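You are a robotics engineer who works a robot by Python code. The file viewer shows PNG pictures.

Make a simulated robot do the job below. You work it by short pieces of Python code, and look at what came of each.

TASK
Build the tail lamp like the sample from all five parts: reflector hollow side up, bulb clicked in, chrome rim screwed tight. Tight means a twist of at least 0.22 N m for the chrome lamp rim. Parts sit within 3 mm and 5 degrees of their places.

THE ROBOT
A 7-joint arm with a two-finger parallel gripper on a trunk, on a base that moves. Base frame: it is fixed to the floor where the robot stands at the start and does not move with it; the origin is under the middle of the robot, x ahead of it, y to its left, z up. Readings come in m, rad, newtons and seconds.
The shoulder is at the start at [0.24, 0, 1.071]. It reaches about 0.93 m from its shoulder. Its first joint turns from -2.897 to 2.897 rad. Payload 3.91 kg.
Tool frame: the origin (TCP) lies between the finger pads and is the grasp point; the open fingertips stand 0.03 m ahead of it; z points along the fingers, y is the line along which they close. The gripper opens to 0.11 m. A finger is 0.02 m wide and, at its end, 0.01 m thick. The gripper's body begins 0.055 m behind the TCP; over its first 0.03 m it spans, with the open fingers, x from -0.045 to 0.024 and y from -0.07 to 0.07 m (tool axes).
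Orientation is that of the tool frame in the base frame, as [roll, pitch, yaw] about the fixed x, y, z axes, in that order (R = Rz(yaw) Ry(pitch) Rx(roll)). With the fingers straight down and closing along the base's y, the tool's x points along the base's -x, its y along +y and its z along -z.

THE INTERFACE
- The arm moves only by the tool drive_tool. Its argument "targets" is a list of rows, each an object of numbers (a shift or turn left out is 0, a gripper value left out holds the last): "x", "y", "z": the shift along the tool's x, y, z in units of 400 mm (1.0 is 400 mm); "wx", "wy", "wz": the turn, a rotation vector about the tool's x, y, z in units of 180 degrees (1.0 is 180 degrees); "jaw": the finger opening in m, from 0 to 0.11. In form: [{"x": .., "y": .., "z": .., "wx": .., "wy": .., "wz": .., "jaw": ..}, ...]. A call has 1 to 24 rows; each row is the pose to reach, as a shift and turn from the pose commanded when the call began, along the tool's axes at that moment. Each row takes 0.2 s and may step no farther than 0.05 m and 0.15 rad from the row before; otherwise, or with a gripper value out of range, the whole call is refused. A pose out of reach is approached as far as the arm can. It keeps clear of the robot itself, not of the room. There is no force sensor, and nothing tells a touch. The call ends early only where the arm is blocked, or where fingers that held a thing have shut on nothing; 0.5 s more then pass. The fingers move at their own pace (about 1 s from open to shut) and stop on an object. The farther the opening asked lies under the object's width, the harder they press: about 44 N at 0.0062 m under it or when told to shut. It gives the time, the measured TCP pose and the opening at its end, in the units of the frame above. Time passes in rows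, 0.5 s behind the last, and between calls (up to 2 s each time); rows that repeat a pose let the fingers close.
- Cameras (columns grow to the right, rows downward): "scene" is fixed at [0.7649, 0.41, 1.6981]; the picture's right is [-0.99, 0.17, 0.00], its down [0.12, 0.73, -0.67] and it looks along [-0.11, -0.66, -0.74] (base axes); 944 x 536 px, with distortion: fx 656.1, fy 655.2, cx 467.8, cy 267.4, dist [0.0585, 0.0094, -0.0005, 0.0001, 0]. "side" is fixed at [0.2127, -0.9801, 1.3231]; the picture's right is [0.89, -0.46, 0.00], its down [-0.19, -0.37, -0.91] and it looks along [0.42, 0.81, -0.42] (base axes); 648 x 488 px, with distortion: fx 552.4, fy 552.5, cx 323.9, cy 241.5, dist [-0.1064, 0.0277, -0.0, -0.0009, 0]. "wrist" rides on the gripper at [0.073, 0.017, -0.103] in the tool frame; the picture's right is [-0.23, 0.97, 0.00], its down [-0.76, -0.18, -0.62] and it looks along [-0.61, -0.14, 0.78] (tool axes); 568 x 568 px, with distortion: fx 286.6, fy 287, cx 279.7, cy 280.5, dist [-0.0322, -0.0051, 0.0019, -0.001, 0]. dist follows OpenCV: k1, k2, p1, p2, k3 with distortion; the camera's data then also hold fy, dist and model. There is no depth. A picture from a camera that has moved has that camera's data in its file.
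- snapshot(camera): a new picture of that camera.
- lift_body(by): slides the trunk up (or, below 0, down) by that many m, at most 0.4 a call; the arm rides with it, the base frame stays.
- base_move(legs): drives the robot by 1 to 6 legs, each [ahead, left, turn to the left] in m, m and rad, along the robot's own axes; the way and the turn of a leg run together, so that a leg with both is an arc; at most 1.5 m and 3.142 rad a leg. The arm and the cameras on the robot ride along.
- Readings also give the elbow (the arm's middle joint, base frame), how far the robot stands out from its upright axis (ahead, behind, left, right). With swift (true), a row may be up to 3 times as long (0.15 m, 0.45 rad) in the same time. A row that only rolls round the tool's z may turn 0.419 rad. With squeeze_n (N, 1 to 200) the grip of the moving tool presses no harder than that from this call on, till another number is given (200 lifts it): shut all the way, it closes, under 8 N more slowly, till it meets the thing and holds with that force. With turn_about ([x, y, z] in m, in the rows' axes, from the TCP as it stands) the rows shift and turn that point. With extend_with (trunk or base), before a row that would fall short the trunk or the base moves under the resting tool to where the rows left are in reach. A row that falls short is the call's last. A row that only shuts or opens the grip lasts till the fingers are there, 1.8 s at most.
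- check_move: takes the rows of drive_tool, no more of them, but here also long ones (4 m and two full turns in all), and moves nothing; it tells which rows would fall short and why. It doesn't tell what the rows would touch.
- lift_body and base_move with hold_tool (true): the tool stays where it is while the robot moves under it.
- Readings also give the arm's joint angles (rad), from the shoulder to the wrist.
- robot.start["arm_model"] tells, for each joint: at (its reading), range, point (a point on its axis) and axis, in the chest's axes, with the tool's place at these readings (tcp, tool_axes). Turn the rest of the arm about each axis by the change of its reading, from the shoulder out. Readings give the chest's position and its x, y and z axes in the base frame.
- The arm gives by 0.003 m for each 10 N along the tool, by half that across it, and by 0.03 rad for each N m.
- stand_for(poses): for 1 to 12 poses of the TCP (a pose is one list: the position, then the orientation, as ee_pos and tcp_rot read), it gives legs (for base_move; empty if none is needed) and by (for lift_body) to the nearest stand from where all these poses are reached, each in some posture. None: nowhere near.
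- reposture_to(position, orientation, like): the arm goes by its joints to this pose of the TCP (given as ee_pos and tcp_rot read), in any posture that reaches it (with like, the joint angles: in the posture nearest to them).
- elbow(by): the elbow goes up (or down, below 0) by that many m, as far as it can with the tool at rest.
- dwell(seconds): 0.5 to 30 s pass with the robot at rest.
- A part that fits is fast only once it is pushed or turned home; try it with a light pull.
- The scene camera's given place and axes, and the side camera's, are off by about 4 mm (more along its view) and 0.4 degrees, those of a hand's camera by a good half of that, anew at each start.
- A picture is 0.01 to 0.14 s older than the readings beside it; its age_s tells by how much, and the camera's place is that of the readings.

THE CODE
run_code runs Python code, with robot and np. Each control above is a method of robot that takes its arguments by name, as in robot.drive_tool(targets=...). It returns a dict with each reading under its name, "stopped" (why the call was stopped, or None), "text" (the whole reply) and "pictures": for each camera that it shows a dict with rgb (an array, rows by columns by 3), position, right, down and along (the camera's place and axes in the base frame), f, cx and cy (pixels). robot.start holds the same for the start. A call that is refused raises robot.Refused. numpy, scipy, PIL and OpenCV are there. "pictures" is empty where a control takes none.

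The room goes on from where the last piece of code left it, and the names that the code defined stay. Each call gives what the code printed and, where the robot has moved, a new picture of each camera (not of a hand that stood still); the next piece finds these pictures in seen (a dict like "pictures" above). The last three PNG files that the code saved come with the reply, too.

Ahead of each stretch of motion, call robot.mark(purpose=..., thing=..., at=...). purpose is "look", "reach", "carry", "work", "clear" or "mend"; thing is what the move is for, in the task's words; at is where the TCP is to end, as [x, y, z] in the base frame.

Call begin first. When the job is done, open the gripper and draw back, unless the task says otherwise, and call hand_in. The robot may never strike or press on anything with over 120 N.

Request:
begin()

```text
The code runs in /workdir/runs/start0.
clock: 0.0
ee_pos: [0.4445, 0.1844, 1.1132]
tcp_rot: [3.14, -0.001, -3.141]
finger_gap: 0.1099
joint angles: [0.466, 1.817, -0.873, 2.264, -0.904, 1.901, -1.14]
elbow: [0.5603, -0.1289, 1.1822]
trunk travel left (down, up): [-0.586, 0.096]
robot x, y, heading: [0.0005, 0.0007, 0.006]
stands out: [0.635, 0.34, 0.34, 0.34]
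chest position: [0.1407, 0.0004, 1.0705]
chest axes: [[1.0, 0.0, 0.0], [0.0, 1.0, 0.0], [0.0, 0.0, 1.0]]
at 0 s; pictures: scene, wrist, side
```

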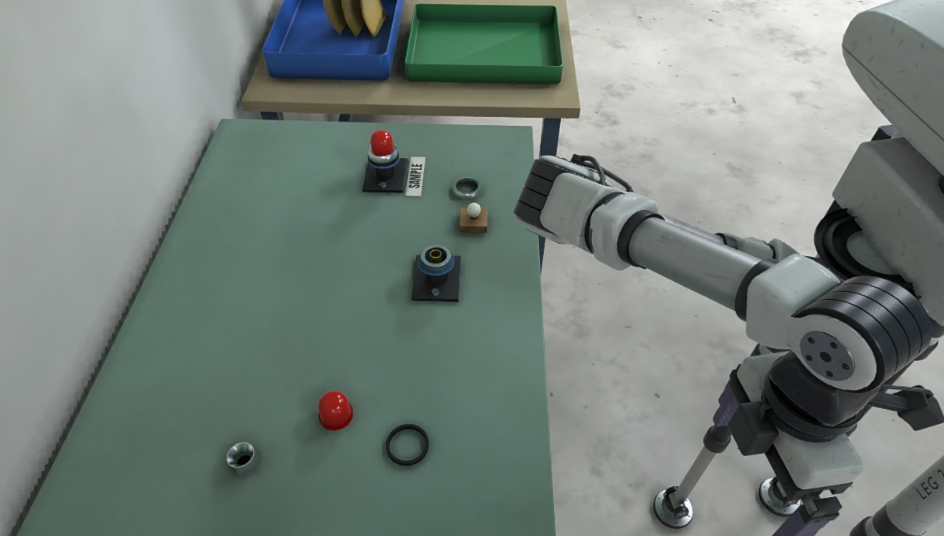

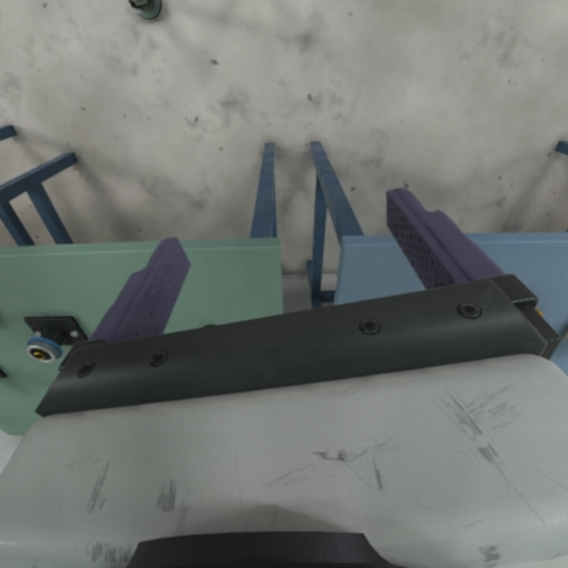

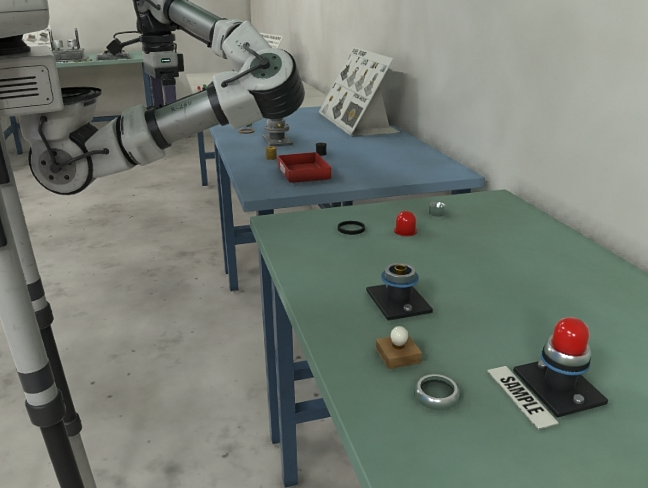

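```python
from PIL import Image
import cv2, json
S=robot.start
print(S.keys())
for k,v in S.items():
    if k not in('pictures',): print(k,v)
for c,p in S['pictures'].items():
    print(c,{k:(v if k!='rgb' else v.shape) for k,v in p.items()})
def crop(p,box,sc,name):
    im=Image.fromarray(p['rgb'] if isinstance(p,dict) else p).crop(box)
    im=im.resize((int(im.width*sc),int(im.height*sc)),Image.BICUBIC); im.save(name); return im
P=S['pictures']
crop(P['scene'],(340,110,520,320),5,'a.png')
crop(P['side'],(350,240,630,440),4,'b.png')
crop(P['scene'],(210,370,450,490),5,'c.png')
```

```text
dict_keys(['stopped', 'text', 'clock', 'ee_pos', 'tcp_rot', 'finger_gap', 'joint angles', 'elbow', 'trunk travel left (down, up)', 'robot x, y, heading', 'stands out', 'chest position', 'chest axes', 'pictures', 'arm_model'])
stopped None
text clock: 0.0
ee_pos: [0.4445, 0.1844, 1.1132]
tcp_rot: [3.14, -0.001, -3.141]
finger_gap: 0.1099
joint angles: [0.466, 1.817, -0.873, 2.264, -0.904, 1.901, -1.14]
elbow: [0.5603, -0.1289, 1.1822]
trunk travel left (down, up): [-0.586, 0.096]
robot x, y, heading: [0.0005, 0.0007, 0.006]
stands out: [0.635, 0.34, 0.34, 0.34]
chest position: [0.1407, 0.0004, 1.0705]
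chest axes: [[1.0, 0.0, 0.0], [0.0, 1.0, 0.0], [0.0, 0.0, 1.0]]
clock 0.0
ee_pos [0.4445, 0.1844, 1.1132]
tcp_rot [3.14, -0.001, -3.141]
finger_gap 0.1099
joint angles [0.466, 1.817, -0.873, 2.264, -0.904, 1.901, -1.14]
elbow [0.5603, -0.1289, 1.1822]
trunk travel left (down, up) [-0.586, 0.096]
robot x, y, heading [0.0005, 0.0007, 0.006]
stands out [0.635, 0.34, 0.34, 0.34]
chest position [0.1407, 0.0004, 1.0705]
chest axes [[1.0, 0.0, 0.0], [0.0, 1.0, 0.0], [0.0, 0.0, 1.0]]
arm_model {'at': [0.4667, 1.81619, -0.87354, 2.26422, -0.9046, 1.90066, -1.1397], 'range': [[-2.86234, 2.86234], [-1.15192, 2.16421], [-2.56563, 2.56563], [0.03491, 2.56563], [-2.86234, 2.86234], [-2.00713, 2.00713], [-3.00197, 3.00197]], 'point': [[0.1, 0.0, 0.1], [0.1, 0.0, 0.0], [0.1936, -0.0471, 0.0262], [0.4191, -0.1305, 0.1094], [0.4017, -0.0263, 0.1674], [0.3048, 0.1841, 0.2467], [0.3049, 0.1841, 0.1767]], 'axis': [[0.0, 0.0, -1.0], [-0.4499, -0.8931, 0.0], [0.8663, -0.4364, 0.243], [-0.4552, -0.4897, 0.7436], [-0.3956, 0.8594, 0.3238], [-0.9084, -0.418, -0.0004], [0.0004, 0.0001, -1.0]], 'slides': [False, False, False, False, False, False, False], 'tcp': [0.3049, 0.1841, 0.0417], 'tool_axes': [[-1.0, -0.0001, -0.0004], [-0.0001, 1.0, 0.0001], [0.0004, 0.0001, -1.0]]}
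scene {'position': array([0.7649, 0.41  , 1.6981]), 'right': array([-0.9861,  0.1664,  0.    ]), 'down': array([ 0.1233,  0.7309, -0.6712]), 'along': array([-0.1117, -0.6619, -0.7413]), 'f': 656.1, 'cx': 467.8, 'cy': 267.4, 'fy': 655.2, 'dist': array([ 0.0585,  0.0094, -0.0005,  0.0001,  0.    ]), 'model': 'radial', 'age_s': 0.091, 'rgb': (536, 944, 3)}
wrist {'position': array([0.3708, 0.2019, 1.216 ]), 'right': array([ 2.278e-01,  9.737e-01, -3.000e-04]), 'down': array([ 0.7609, -0.1778,  0.6241]), 'along': array([ 0.6077, -0.1424, -0.7813]), 'f': 286.6, 'cx': 279.7, 'cy': 280.5, 'fy': 287.0, 'dist': array([-0.0322, -0.0051,  0.0019, -0.001 ,  0.    ]), 'model': 'radial', 'age_s': 0.024, 'rgb': (568, 568, 3)}
side {'position': array([ 0.2127, -0.9801,  1.3231]), 'right': array([ 0.8873, -0.4613,  0.    ]), 'down': array([-0.1921, -0.3695, -0.9092]), 'along': array([ 0.4193,  0.8067, -0.4165]), 'f': 552.4, 'cx': 323.9, 'cy': 241.5, 'fy': 552.5, 'dist': array([-0.1064,  0.0277, -0.    , -0.0009,  0.    ]), 'model': 'radial', 'age_s': 0.053, 'rgb': (488, 648, 3)}
at 0 s; pictures: a.png, b.png, c.png
```

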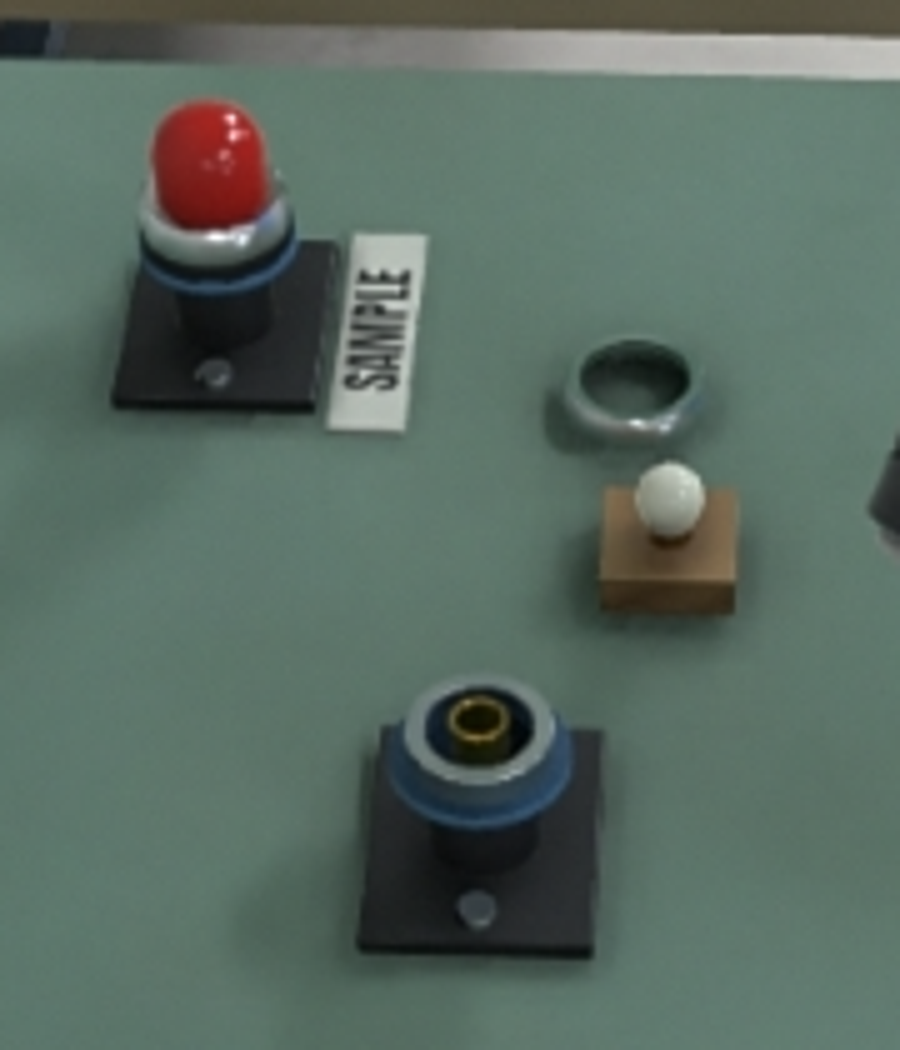

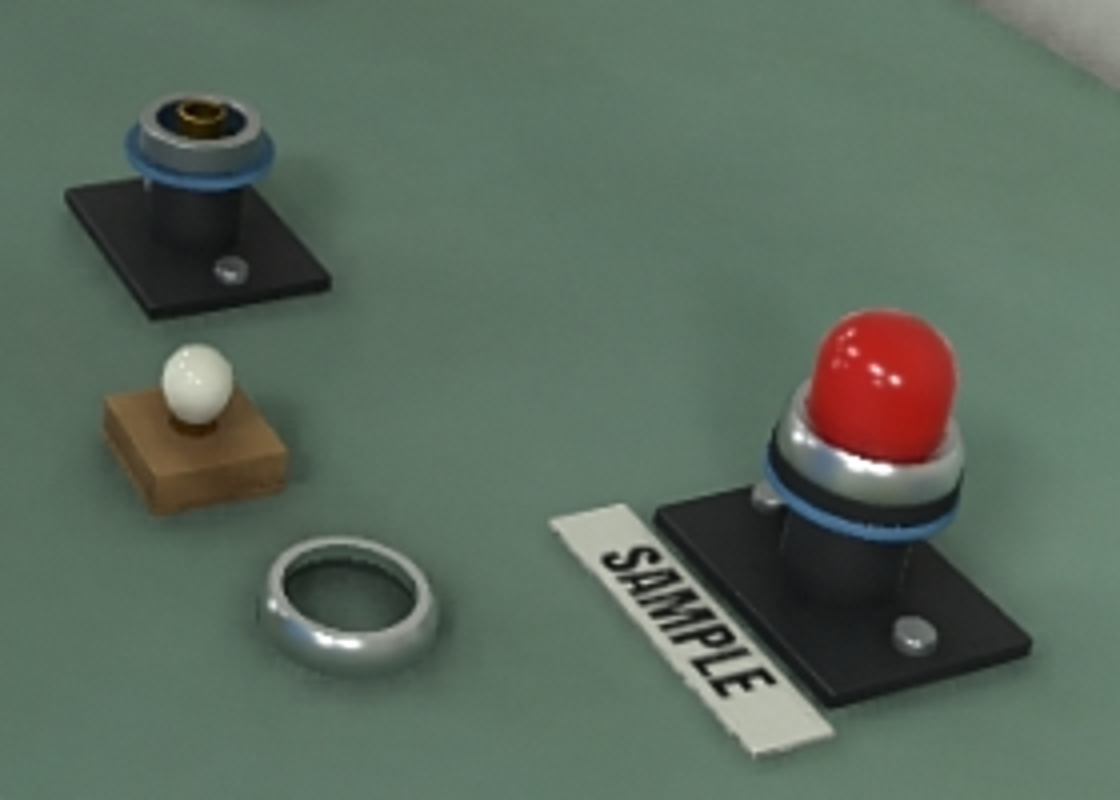

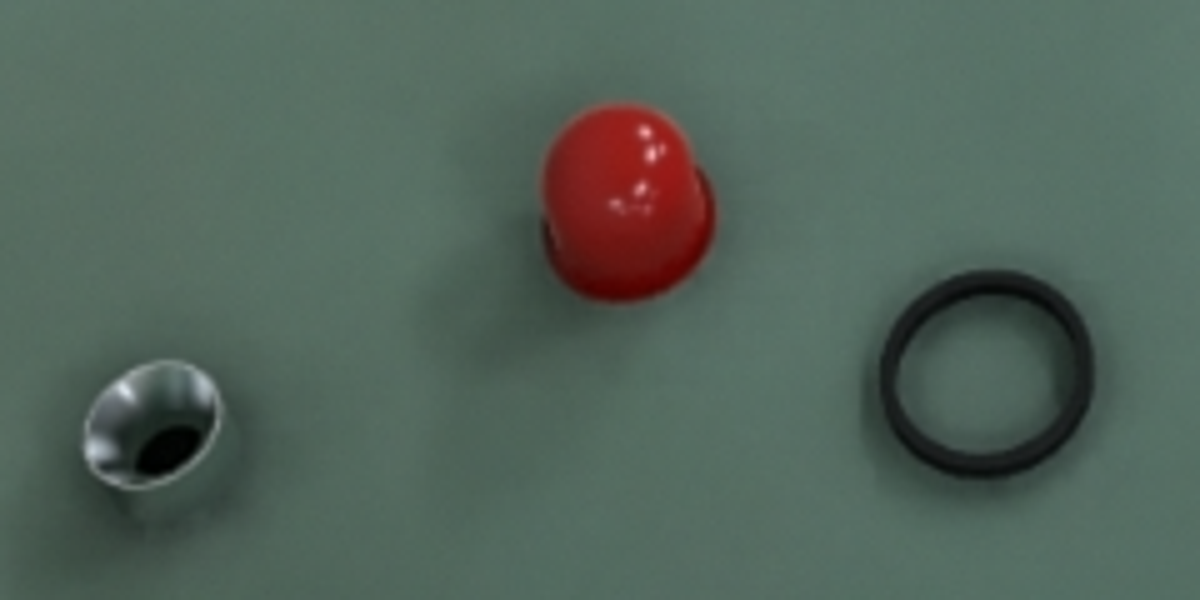

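```python
from scipy.spatial.transform import Rotation as Rot
from scipy.optimize import least_squares
def Kof(p): return np.array([[p['f'],0,p['cx']],[0,p.get('fy',p['f']),p['cy']],[0,0,1.]])
def Rof(p): 
    R=np.array([p['right'],p['down'],p['along']]).T
    u,s,vt=np.linalg.svd(R); return u@vt
def ray(p,uv):
    n=cv2.undistortPoints(np.array([[uv]],float),Kof(p),np.array(p['dist'],float))[0,0]
    d=Rof(p)@np.array([n[0],n[1],1]); return np.array(p['position']),d/np.linalg.norm(d)
def proj(p,X):
    X=np.atleast_2d(np.array(X,float)); Xc=(X-p['position'])@Rof(p)
    return cv2.projectPoints(Xc,np.zeros(3),np.zeros(3),Kof(p),np.array(p['dist'],float))[0][:,0]
def onz(p,uv,z):
    o,d=ray(p,uv); return o+d*(z-o[2])/d[2]
def tri(*obs):
    A=np.zeros((3,3));b=np.zeros(3);rs=[]
    for p,uv in obs:
        o,d=ray(p,uv);M=np.eye(3)-np.outer(d,d);A+=M;b+=M@o;rs.append((M,o))
    X=np.linalg.solve(A,b); return X,[round(float(np.linalg.norm(M@(X-o))),4) for M,o in rs]
np.set_printoptions(precision=4,suppress=True)
r=robot.snapshot(camera='scene'); print(r['text'])
print(np.abs(r['pictures']['scene']['rgb'].astype(float)-P['scene']['rgb']).mean())
sc,sd=P['scene'],P['side']
def A(x,y): return (340+(x+.5)/5-.5,110+(y+.5)/5-.5)
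def B(x,y): return (350+(x+.5)/4-.5,240+(y+.5)/4-.5)
def C(x,y): return (210+(x+.5)/5-.5,370+(y+.5)/5-.5)
for n,a,b in [('socket',A(479,718),B(201,111)),('bulb',A(670,499),B(197,384)),('rimtop',A(635,377),B(348,584)),
 ('plate c1',A(593,947),B(66,193)),('plate c2',A(604,731),B(151,310)),('plate c3',A(381,727),B(330,281)),
 ('splate c1',A(314,402),B(655,511)),('splate2',A(336,241),B(835,694)),
 ('label1',A(404,433),B(550,522)),('label2',A(328,430),B(625,504)),('label3',A(429,235),B(754,756)),('label4',A(353,234),B(834,735)),
 ('gasket',C(987,373),(351,227)),('tablecorner',(221,119),(700,400))]:
    print(n,*tri((sc,a),(sd,b)))
crop(sd,(325,185,465,250),8,'a.png')
crop(sd,(230,30,410,200),6,'b.png')
```

```text
taken
0.8136443049582596
socket [ 0.6921 -0.3303  0.9121] [0.0021, 0.0021]
bulb [ 0.6061 -0.456   0.8823] [0.0021, 0.0021]
rimtop [ 0.6034 -0.5486  0.8613] [0.0022, 0.0022]
plate c1 [ 0.6635 -0.2753  0.8538] [0.002, 0.002]
plate c2 [ 0.6442 -0.3715  0.8541] [0.0022, 0.0022]
plate c3 [ 0.7212 -0.3865  0.8537] [0.0025, 0.0025]
splate c1 [ 0.7273 -0.5621  0.8544] [0.0023, 0.0023]
splate2 [ 0.7088 -0.6585  0.8552] [0.002, 0.002]
label1 [ 0.6951 -0.5446  0.8495] [0.0018, 0.0018]
label2 [ 0.7241 -0.5505  0.8504] [0.0015, 0.0015]
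label3 [ 0.6705 -0.6623  0.8505] [0.0019, 0.0019]
label4 [ 0.7006 -0.6678  0.85  ] [0.0028, 0.0028]
gasket [ 0.7748 -0.0299  0.8532] [0.0017, 0.0017]
tablecorner [ 1.0153 -0.7344  0.8604] [0.0807, 0.0807]
at 0 s; pictures: a.png, b.png
```

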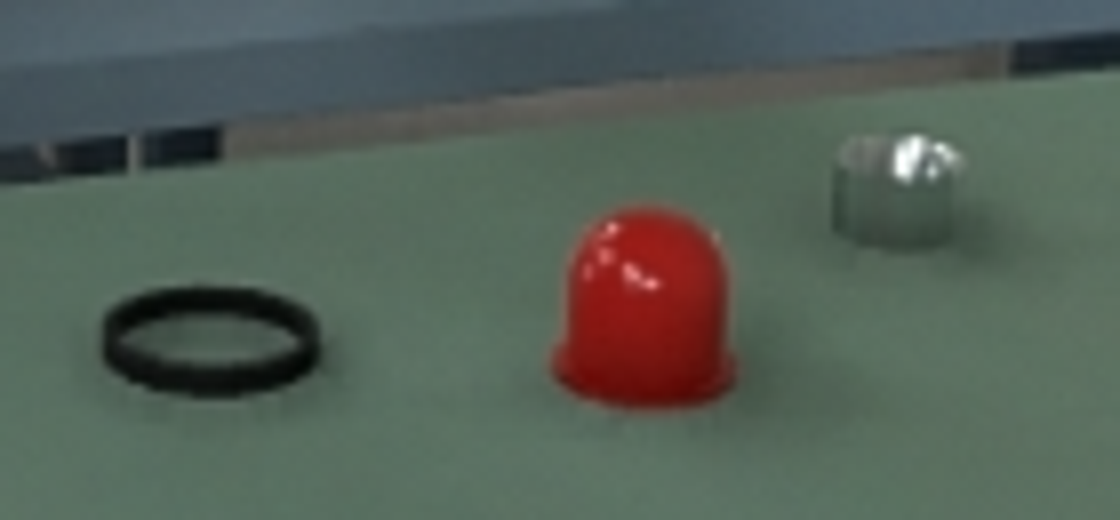

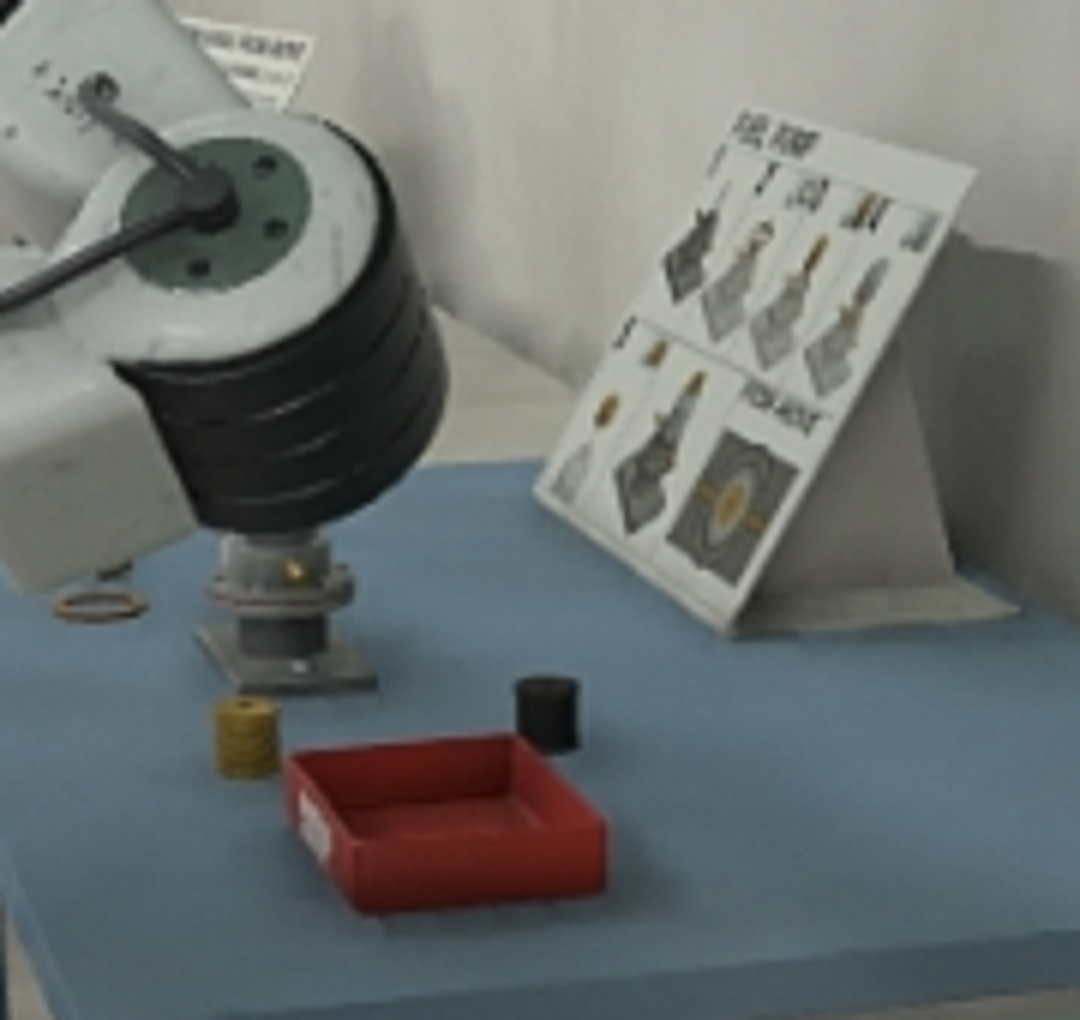

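```python
def avg(cam,n=6):
    ps=[robot.snapshot(camera=cam)['pictures'][cam] for i in range(n)]
    p=dict(ps[-1]); p['rgb']=np.clip(np.mean([q['rgb'].astype(float) for q in ps],0)+.5,0,255).astype(np.uint8); return p
sc=avg('scene');sd=avg('side');w0=avg('wrist')
sc0,sd0=sc,sd
from PIL import ImageDraw
def view(p,box,s,name,circ=(),pts=(),gamma=1.0,grid=None):
    a=p['rgb']
    if gamma!=1: a=(255*(a/255.)**gamma).astype(np.uint8)
    im=Image.fromarray(a).crop(box); im=im.resize((int(im.width*s),int(im.height*s)),Image.BICUBIC)
    d=ImageDraw.Draw(im)
    T=lambda uv:[( (u-box[0]+.5)*s-.5,(v-box[1]+.5)*s-.5) for u,v in uv]
    for c in circ:
        x,y,z,r=c[:4]; t=np.linspace(0,2*np.pi,48,endpoint=False)
        for u,v in T(proj(p,np.c_[x+r*np.cos(t),y+r*np.sin(t),z+0*t])): d.ellipse((u-1,v-1,u+1,v+1),fill=c[4] if len(c)>4 else (255,255,0))
    if len(pts):
        for u,v in T(proj(p,pts)): d.line((u-5,v,u+5,v),fill=(255,0,255)); d.line((u,v-5,u,v+5),fill=(255,0,255))
    if grid:
        for u in range((box[0]//grid+1)*grid,box[2],grid):
            x=(u-box[0]+.5)*s-.5; d.line((x,0,x,8),fill='white'); d.text((x+2,8),str(u),fill='white')
        for v in range((box[1]//grid+1)*grid,box[3],grid):
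            y=(v-box[1]+.5)*s-.5; d.line((0,y,8,y),fill='white'); d.text((10,y-4),str(v),fill='white')
    if name: im.save(name)
    return im
view(sc,(405,235,470,305),14,'a.png',gamma=.7,grid=10)
view(sd,(360,255,440,325),14,'b.png',gamma=.7,grid=10)
view(sd,(525,310,615,410),10,'c.png',gamma=.7,grid=10)
```

```text
at 0 s; pictures: a.png, b.png, c.png
```

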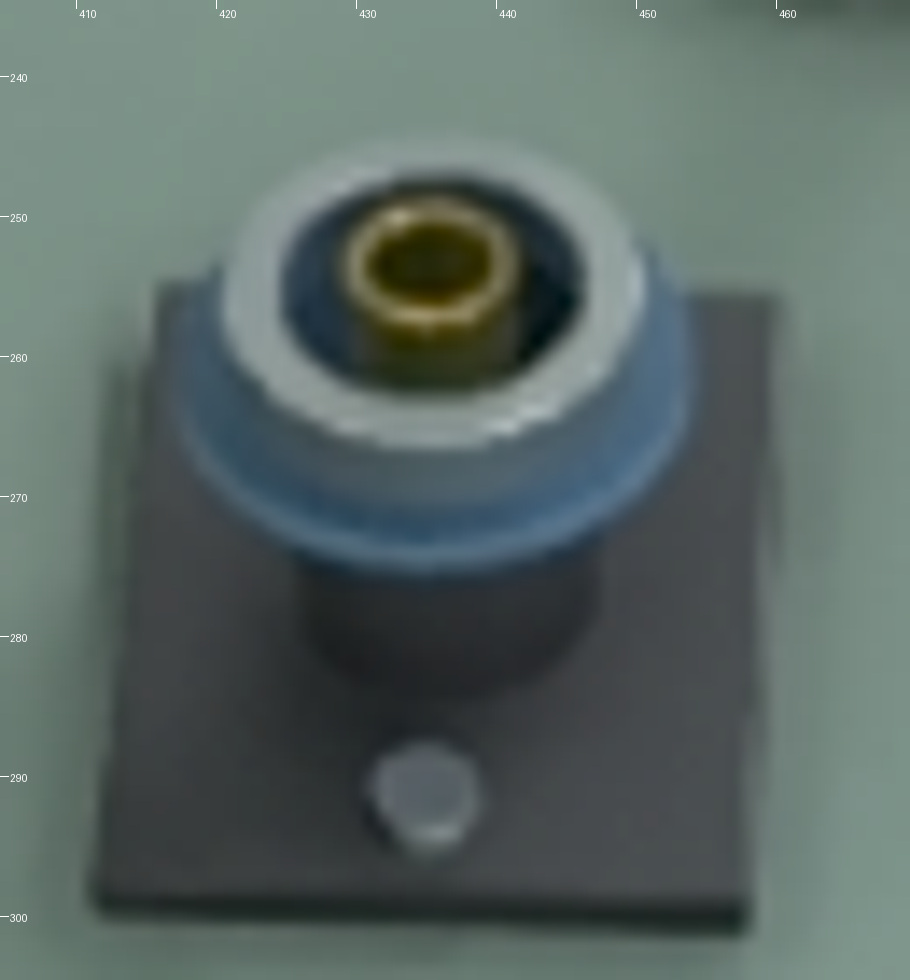

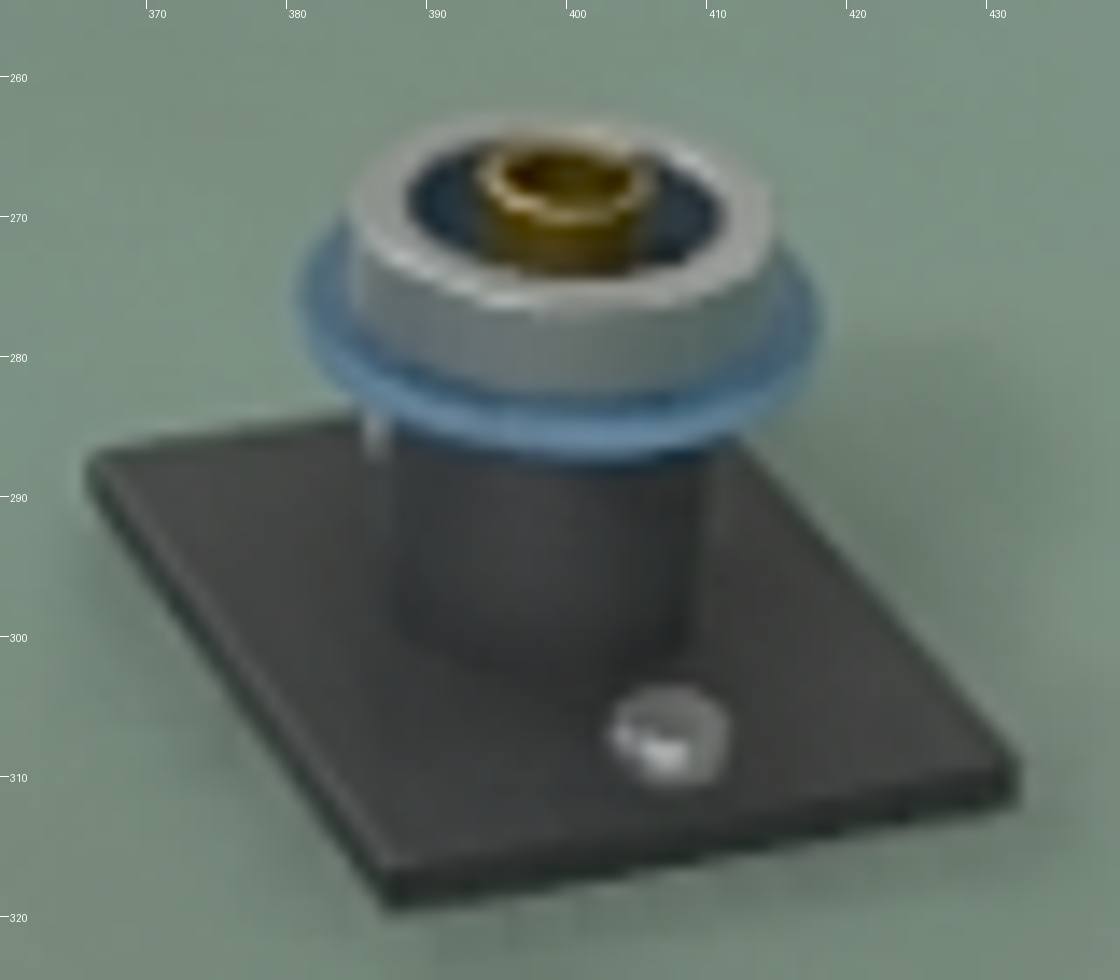

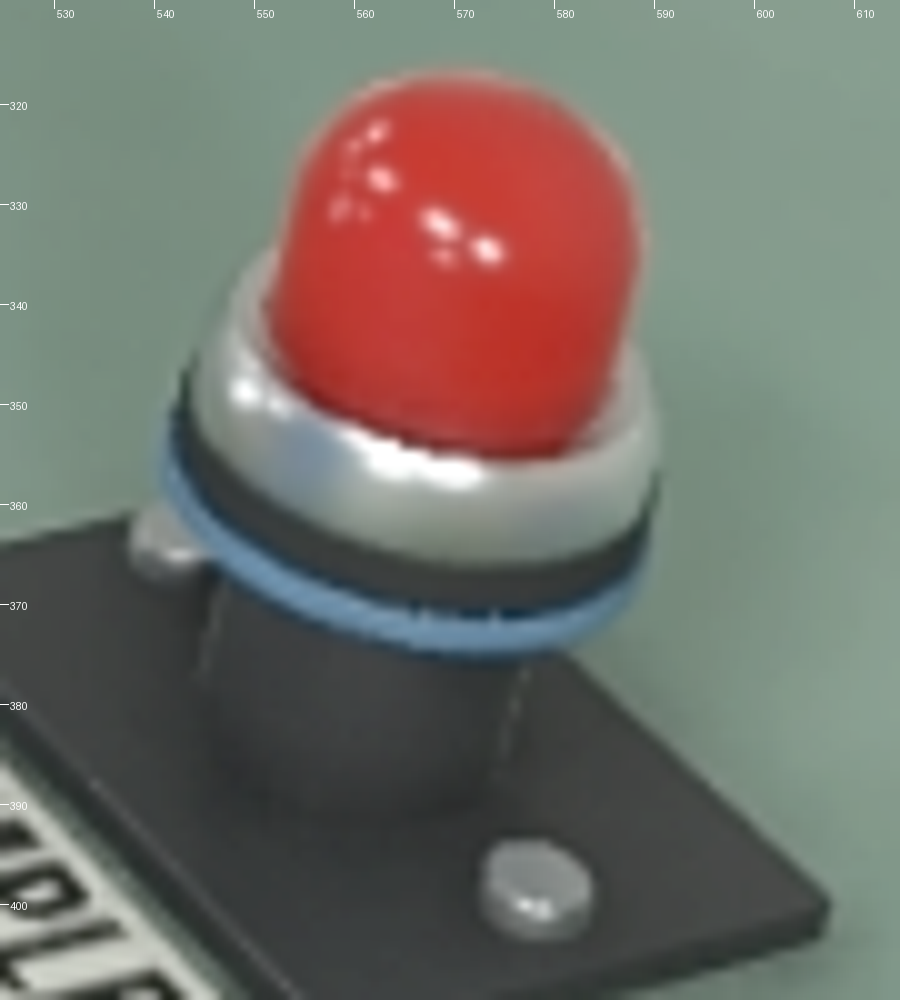

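```python
def tile(ims,name,cols=2):
    W=max(i.width for i in ims);H=max(i.height for i in ims);rows=(len(ims)+cols-1)//cols
    o=Image.new('RGB',(W*cols,H*rows))
    for k,i in enumerate(ims): o.paste(i,((k%cols)*W,(k//cols)*H))
    o.save(name)
tile([view(sd,(370,318,430,372),11,None,gamma=.7,grid=10),view(sd,(408,364,468,418),11,None,gamma=.7,grid=10),
      view(sc,(445,190,505,244),11,None,gamma=.7,grid=10),view(sc,(435,160,495,214),11,None,gamma=.7,grid=10)],'a.png')
tile([view(sd,(420,192,456,224),18,None,gamma=.8,grid=5),view(sd,(388,206,424,240),18,None,gamma=.7,grid=5),
      view(sc,(215,434,265,484),12,None,gamma=.7,grid=10),view(sc,(310,385,360,435),12,None,gamma=.7,grid=10)],'b.png')
view(w0,(0,290,110,390),9,'c.png',gamma=.7,grid=10)
```

```text
at 0 s; pictures: a.png, b.png, c.png
```

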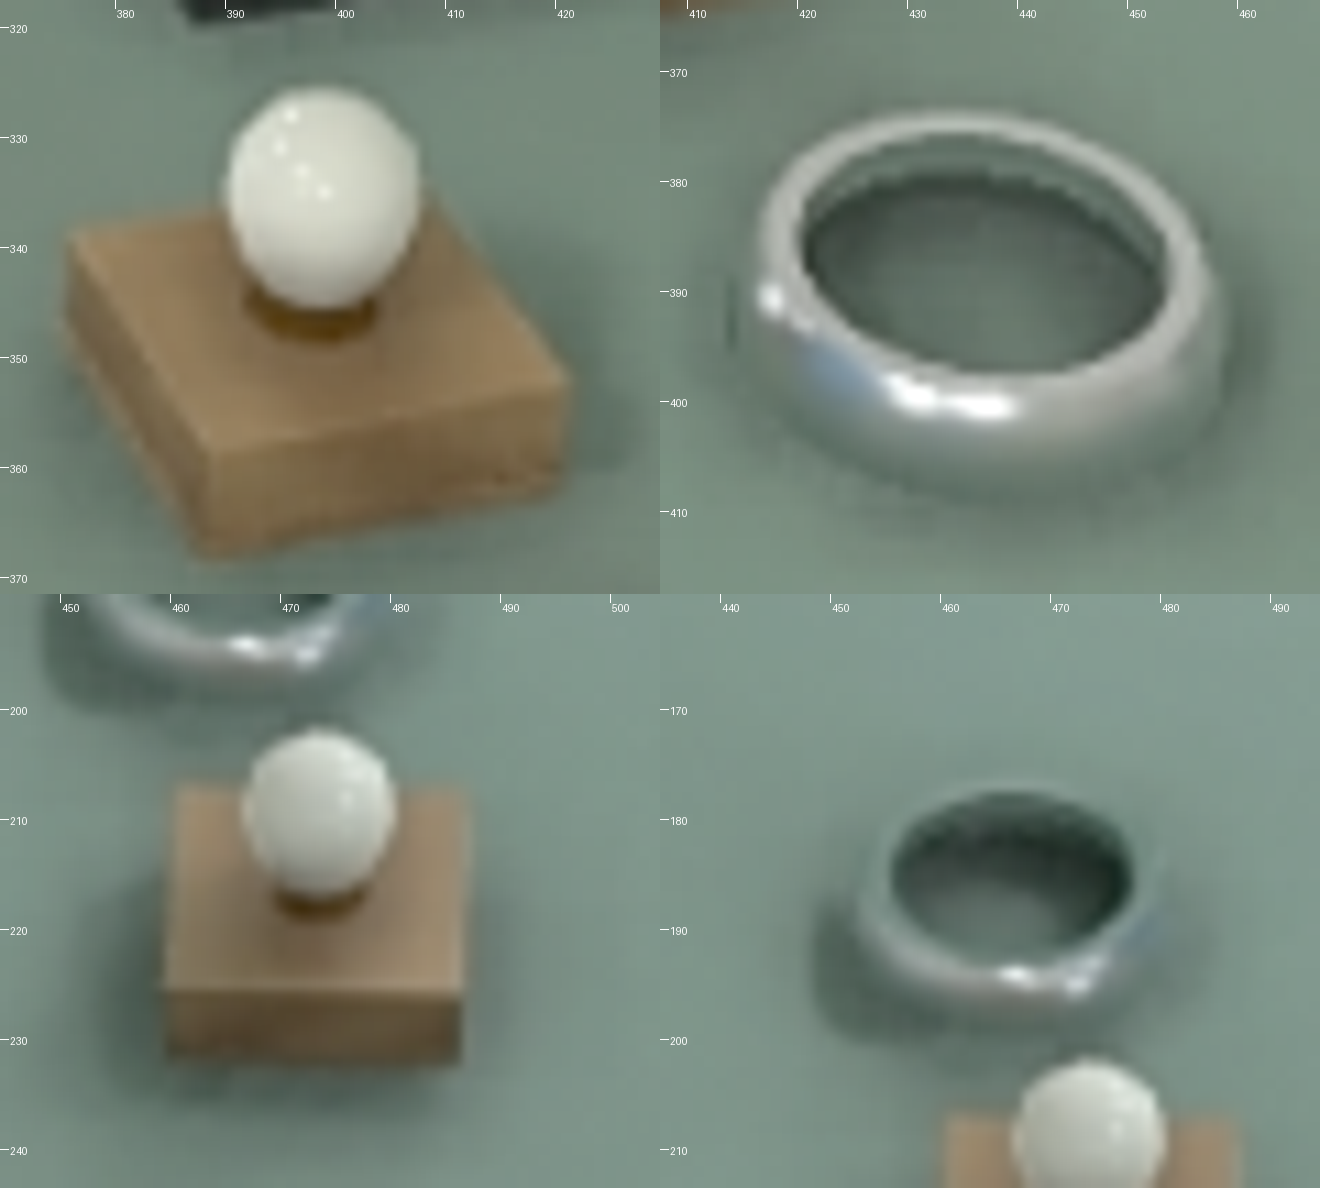

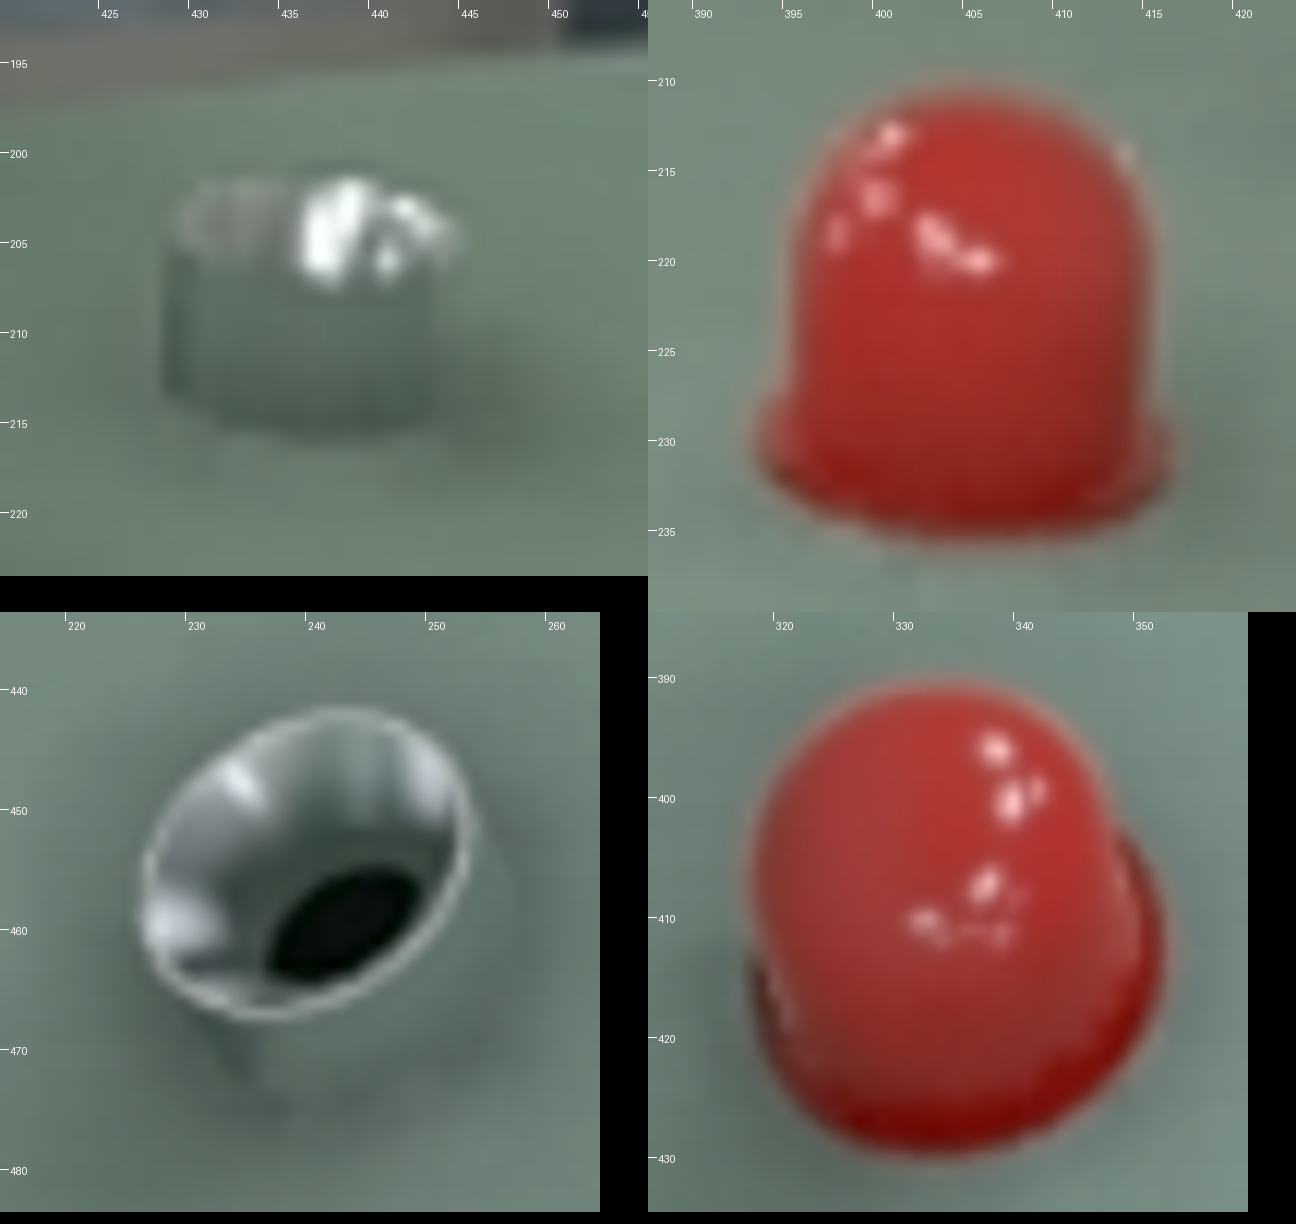

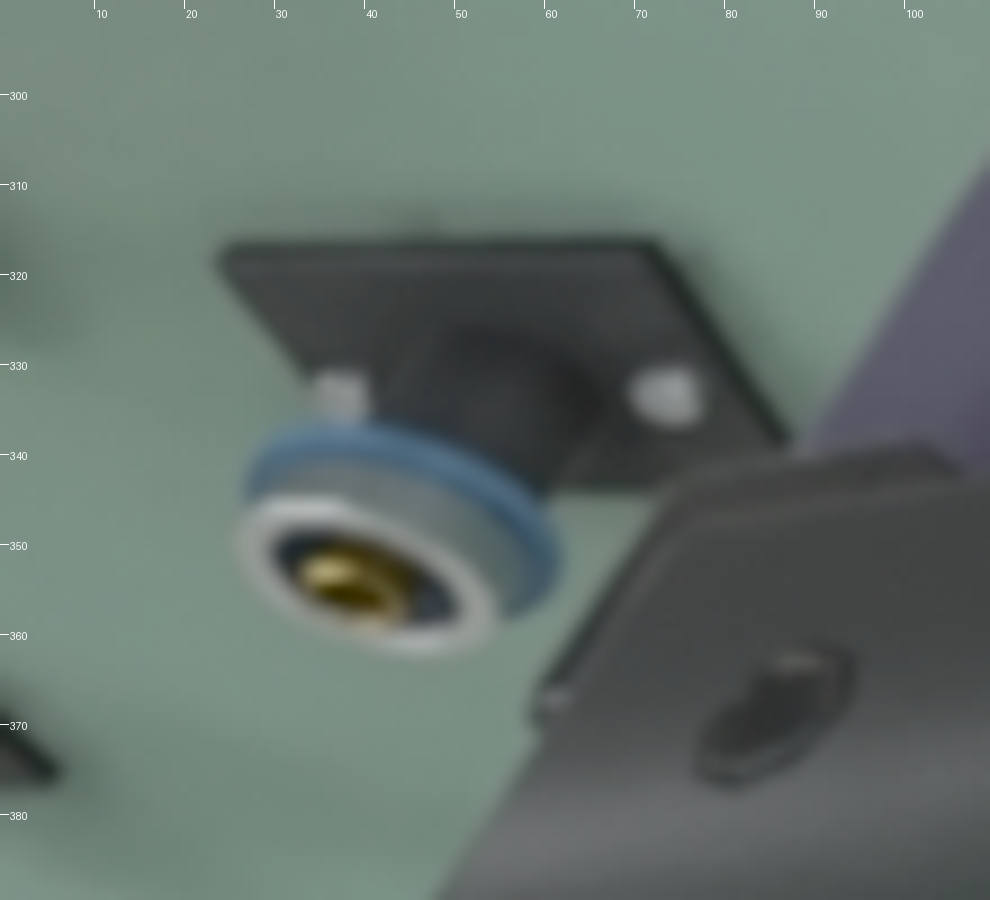

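```python
def V(box,s,x,y): return (box[0]+(x+.5)/s-.5,box[1]+(y+.5)/s-.5)
def wid(p,a,b,X):
    o,d1=ray(p,a);o,d2=ray(p,b);D=np.linalg.norm(X-o);return np.linalg.norm(d1-d2)*D
X,e=tri((sc,(240,454.6)),(sd,(436.6,204.5)));print('refl top',X,e, wid(sd,(428.5,208),(444.3,208),X))
for uv in [(226.7,457),(253.3,452),(243,442),(237,467)]: print(onz(sc,uv,X[2]))
X,e=tri((sc,(335.3,414)),(sd,(405,231)));print('lens base',X,e,wid(sd,(393.2,230),(416.7,231),X),wid(sd,(395.4,222),(415.3,222),X))
X,e=tri((sc,(435.4,255.2)),(sd,(399.8,269.5)));print('neck top',X,e,wid(sd,(384.5,269),(415,270),X),wid(sd,(388.5,269),(411.2,270),X),wid(sd,(380.6,275),(418.4,277),X),wid(sd,(393.6,267),(406,267.6),X))
print(wid(sc,(420.3,255),(450.6,255),X),wid(sc,(424.5,255),(446.3,255),X),wid(sc,(417,260),(454.2,260),X),wid(sc,(429,253),(441.6,253),X),wid(sc,(430.5,253),(439.8,253),X))
X,e=tri((sc,(473.5,209.4)),(sd,(398.8,335.5)));print('bulb',X,e,wid(sd,(390,335),(407.7,335),X),wid(sd,(399,325.4),(398.5,345.7),X),wid(sd,(392,345),(403.8,345),X))
X,e=tri((sc,(486.6,225.3)),(sd,(375.7,339)));print('block',X,e)
X,e=tri((sc,(466.4,185.3)),(sd,(437.1,386.6)));print('rim top',X,e,wid(sd,(420.4,385),(453.8,388),X),wid(sd,(414.5,391),(459,395),X))
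X,e=tri((sc,(407.2,444.2)),(sd,(351,227.2)));print('gasket',X,e,wid(sc,(385.7,445),(428.6,444),X),wid(sd,(337.4,227),(364.5,227),X))
print([onz(sc,uv,.85) for uv in [(532,126),(555,535),(221,119),(18,535)]],onz(sd,(251,216),.85),onz(sd,(505,190),.85))
view(sc,(380,417,436,473),14,'a.png',gamma=.7,grid=10)
poses=[[0.775,-0.03,0.885,np.pi,0,np.pi],[1.0,-0.03,0.89,np.pi,0,np.pi],[0.692,-0.33,0.93,np.pi,0,np.pi],[0.603,-0.549,0.885,np.pi,0,np.pi],[0.692,-0.33,1.05,np.pi,0,np.pi]]
print(robot.stand_for(poses=poses))
for q in poses: print(robot.stand_for(poses=[q])['text'])
```

```text
refl top [ 0.9954 -0.0435  0.872 ] [0.0018, 0.0018] 0.036186423960545853
[ 1.014  -0.0444  0.872 ]
[ 0.9799 -0.0454  0.872 ]
[ 0.9944 -0.0627  0.872 ]
[ 0.9997 -0.0276  0.872 ]
lens base [ 0.8715 -0.0957  0.8501] [0.0021, 0.0021] 0.050386004182968916 0.04260768435406297
neck top [ 0.6924 -0.3299  0.9079] [0.002, 0.002] 0.049519439831838104 0.03687342679011832 0.06138156238829465 0.020151898155169594
0.04993785963685703 0.0359336751146596 0.06131060735505437 0.020769245436472895 0.015329630662265975
bulb [ 0.6062 -0.4559  0.8824] [0.0022, 0.0022] 0.024740566161789688 0.02828479196812462 0.01645939905625902
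block [ 0.5866 -0.4279  0.8657] [0.0024, 0.0024]
rim top [ 0.6038 -0.5493  0.8601] [0.0022, 0.0022] 0.04271870822523396 0.056777223591148125
gasket [ 0.7746 -0.0301  0.8528] [0.0016, 0.0016] 0.05932830101177756 0.05874682095536527
[array([ 0.4319, -0.7306,  0.85  ]), array([0.6045, 0.1215, 0.85  ]), array([ 1.0912, -0.8633,  0.85  ]), array([1.2612, 0.002 , 0.85  ])] [0.6056 0.1378 0.85  ] [1.2605 0.0049 0.85  ]
{'stopped': None, 'text': 'legs: [[0.225, 0.0, 0.0]]\nby: 0.0', 'legs': [[0.225, 0.0, 0.0]], 'by': 0.0, 'pictures': {}}
legs: []
by: 0.0
legs: [[0.225, 0.0, 0.0]]
by: 0.0
legs: []
by: 0.0
legs: [[0.075, -0.075, 0.0]]
by: 0.0
legs: [[0.075, 0.0, 0.0]]
by: 0.0
at 0 s; pictures: scene, wrist, side, a.png
```

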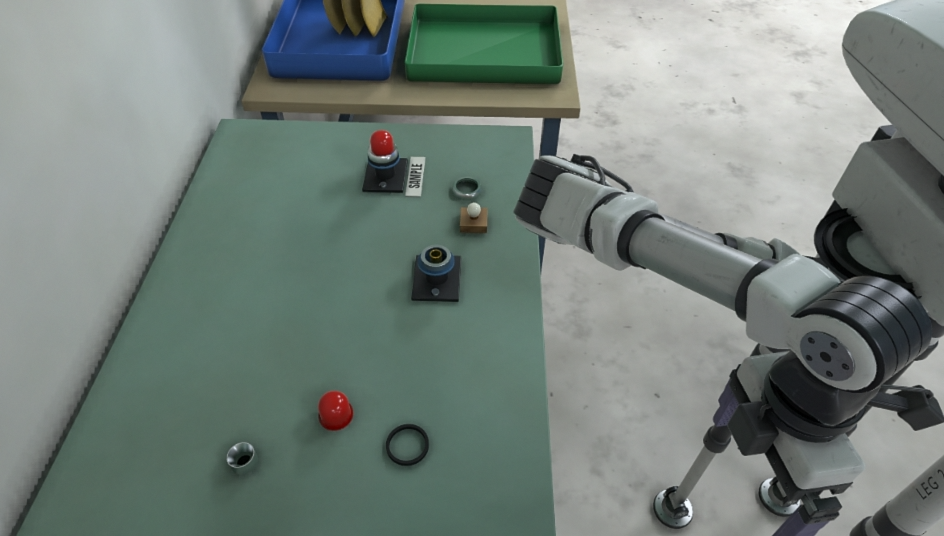

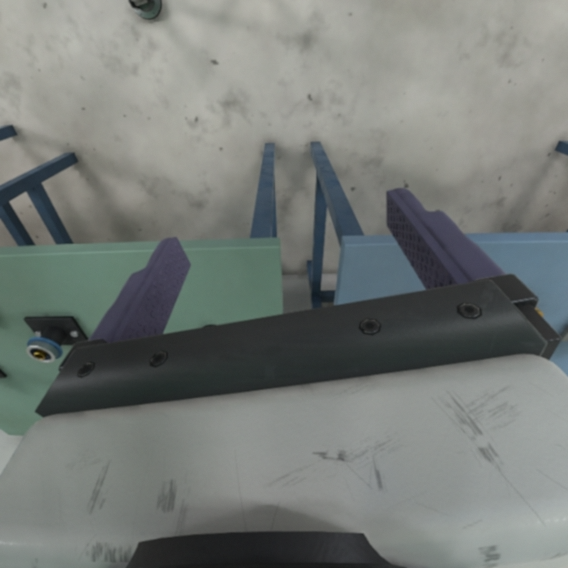

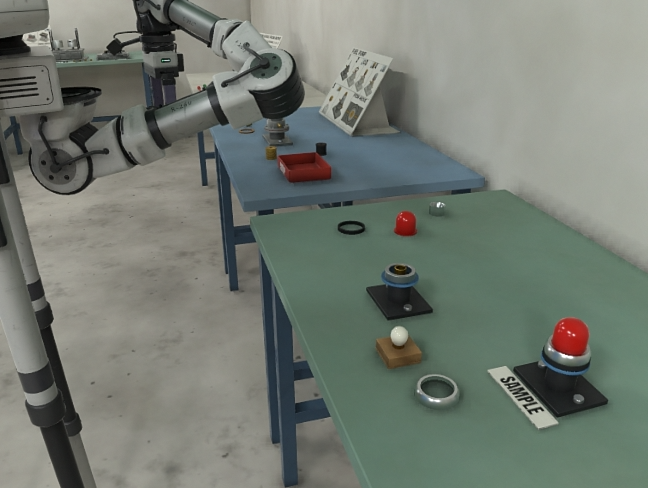

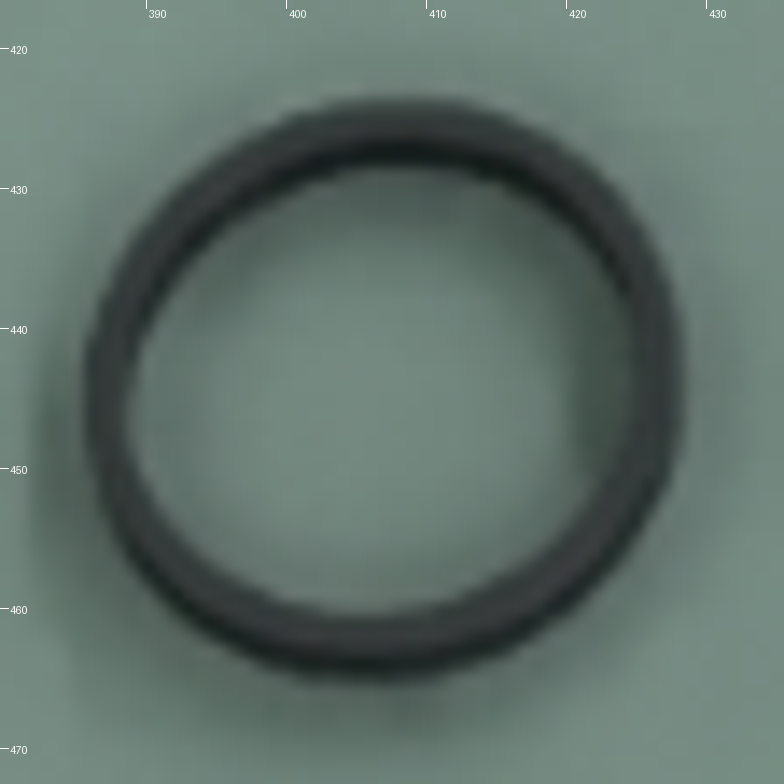

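```python
AM=S['arm_model']
def fk(q,chest=np.zeros(3),cax=np.eye(3)):
    R=np.eye(3);t=np.zeros(3);pts=[]
    for i in range(7):
        a=np.array(AM['axis'][i]);a/=np.linalg.norm(a);p=np.array(AM['point'][i])
        pts.append(R@p+t)
        Ri=Rot.from_rotvec(a*(q[i]-AM['at'][i])).as_matrix()
        t=R@(p-Ri@p)+t;R=R@Ri
    Cx=np.array(cax).T
    return Cx@(R@np.array(AM['tcp'])+t)+chest,Cx@R@np.array(AM['tool_axes']).T,np.array(pts)@Cx.T+chest
def Rdown(yaw): return Rot.from_euler('xyz',[np.pi,0,yaw]).as_matrix()
rng=np.array(AM['range'])
def ik(p,R,chest,q0,ez=None):
    def f(q):
        a,b,pts=fk(q,chest)
        r=[*(a-p)*100,*Rot.from_matrix(R.T@b).as_rotvec()*30,*(q-q0)*0.05]
        if ez is not None: r.append((pts[3][2]-ez)*3)
        return r
    s=least_squares(f,np.clip(q0,rng[:,0]+1e-3,rng[:,1]-1e-3),bounds=(rng[:,0],rng[:,1]));a,b,pts=fk(s.x,chest)
    return s.x,np.linalg.norm(a-p),pts[3]
YAW=np.pi-0.436
for ahead in (0.13,0.15):
    ch=np.array([0.14+ahead,0,1.071]);q=np.array(AM['at'])
    for n,p in [('gasket',(0.775,-0.03,0.881)),('hous',(0.692,-0.33,0.93)),('refl',(0.995,-0.044,0.894)),('hous',(0.692,-0.33,1.0)),('bulb',(0.606,-0.456,0.908)),('lens',(0.871,-0.096,0.895)),('rim',(0.604,-0.549,0.881))]:
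        q,e,el=ik(np.array(p),Rdown(YAW),ch,q,1.18);print(ahead,n,q.round(2),round(e,4),el)
view(w0,(70,170,560,400),2.5,'a.png',gamma=.6,grid=20)
view(sd,(125,0,215,120),8,'b.png',gamma=.6,grid=10)
```

```text
0.13 gasket [ 1.13  1.89 -1.71  2.14 -1.37  1.29 -1.74] 0.0 [ 0.548  -0.2957  1.1792]
0.13 hous [ 1.78  1.88 -1.62  1.94 -1.29  1.42 -2.57] 0.0 [ 0.3333 -0.3429  1.1799]
0.13 refl [ 0.63  1.92 -2.01  1.24 -1.09  1.3  -2.24] 0.0 [ 0.6675 -0.1754  1.1785]
0.13 hous [ 1.78  1.87 -1.43  1.89 -1.25  1.61 -2.58] 0.0 [ 0.3314 -0.3426  1.1805]
0.13 bulb [ 1.96  1.89 -1.74  1.75 -1.28  1.36 -2.97] 0.0 [ 0.2731 -0.3312  1.1795]
0.13 lens [ 1.05  1.9  -1.77  1.77 -1.28  1.32 -2.06] 0.0 [ 0.5704 -0.2807  1.18  ]
0.13 rim [ 1.89  1.62 -1.59  1.51 -1.57  1.54 -3.  ] 0.0211 [ 0.2894 -0.3522  1.089 ]
0.15 gasket [ 1.17  1.89 -1.69  2.21 -1.38  1.29 -1.71] 0.0 [ 0.5561 -0.3025  1.1792]
0.15 hous [ 1.84  1.88 -1.6   1.99 -1.3   1.42 -2.58] 0.0 [ 0.3332 -0.3402  1.1799]
0.15 refl [ 0.69  1.91 -1.95  1.34 -1.14  1.31 -2.18] 0.0 [ 0.6756 -0.1939  1.1789]
0.15 hous [ 1.84  1.86 -1.41  1.93 -1.24  1.61 -2.59] 0.0 [ 0.3313 -0.3397  1.1804]
0.15 bulb [ 2.01  1.89 -1.73  1.79 -1.28  1.36 -2.99] 0.0 [ 0.2753 -0.3254  1.1795]
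0.15 lens [ 1.1   1.9  -1.75  1.84 -1.3   1.32 -2.03] 0.0 [ 0.5765 -0.2901  1.18  ]
0.15 rim [ 1.94  1.63 -1.59  1.56 -1.57  1.54 -3.  ] 0.0227 [ 0.2927 -0.3478  1.0906]
at 0 s; pictures: a.png, b.png
```

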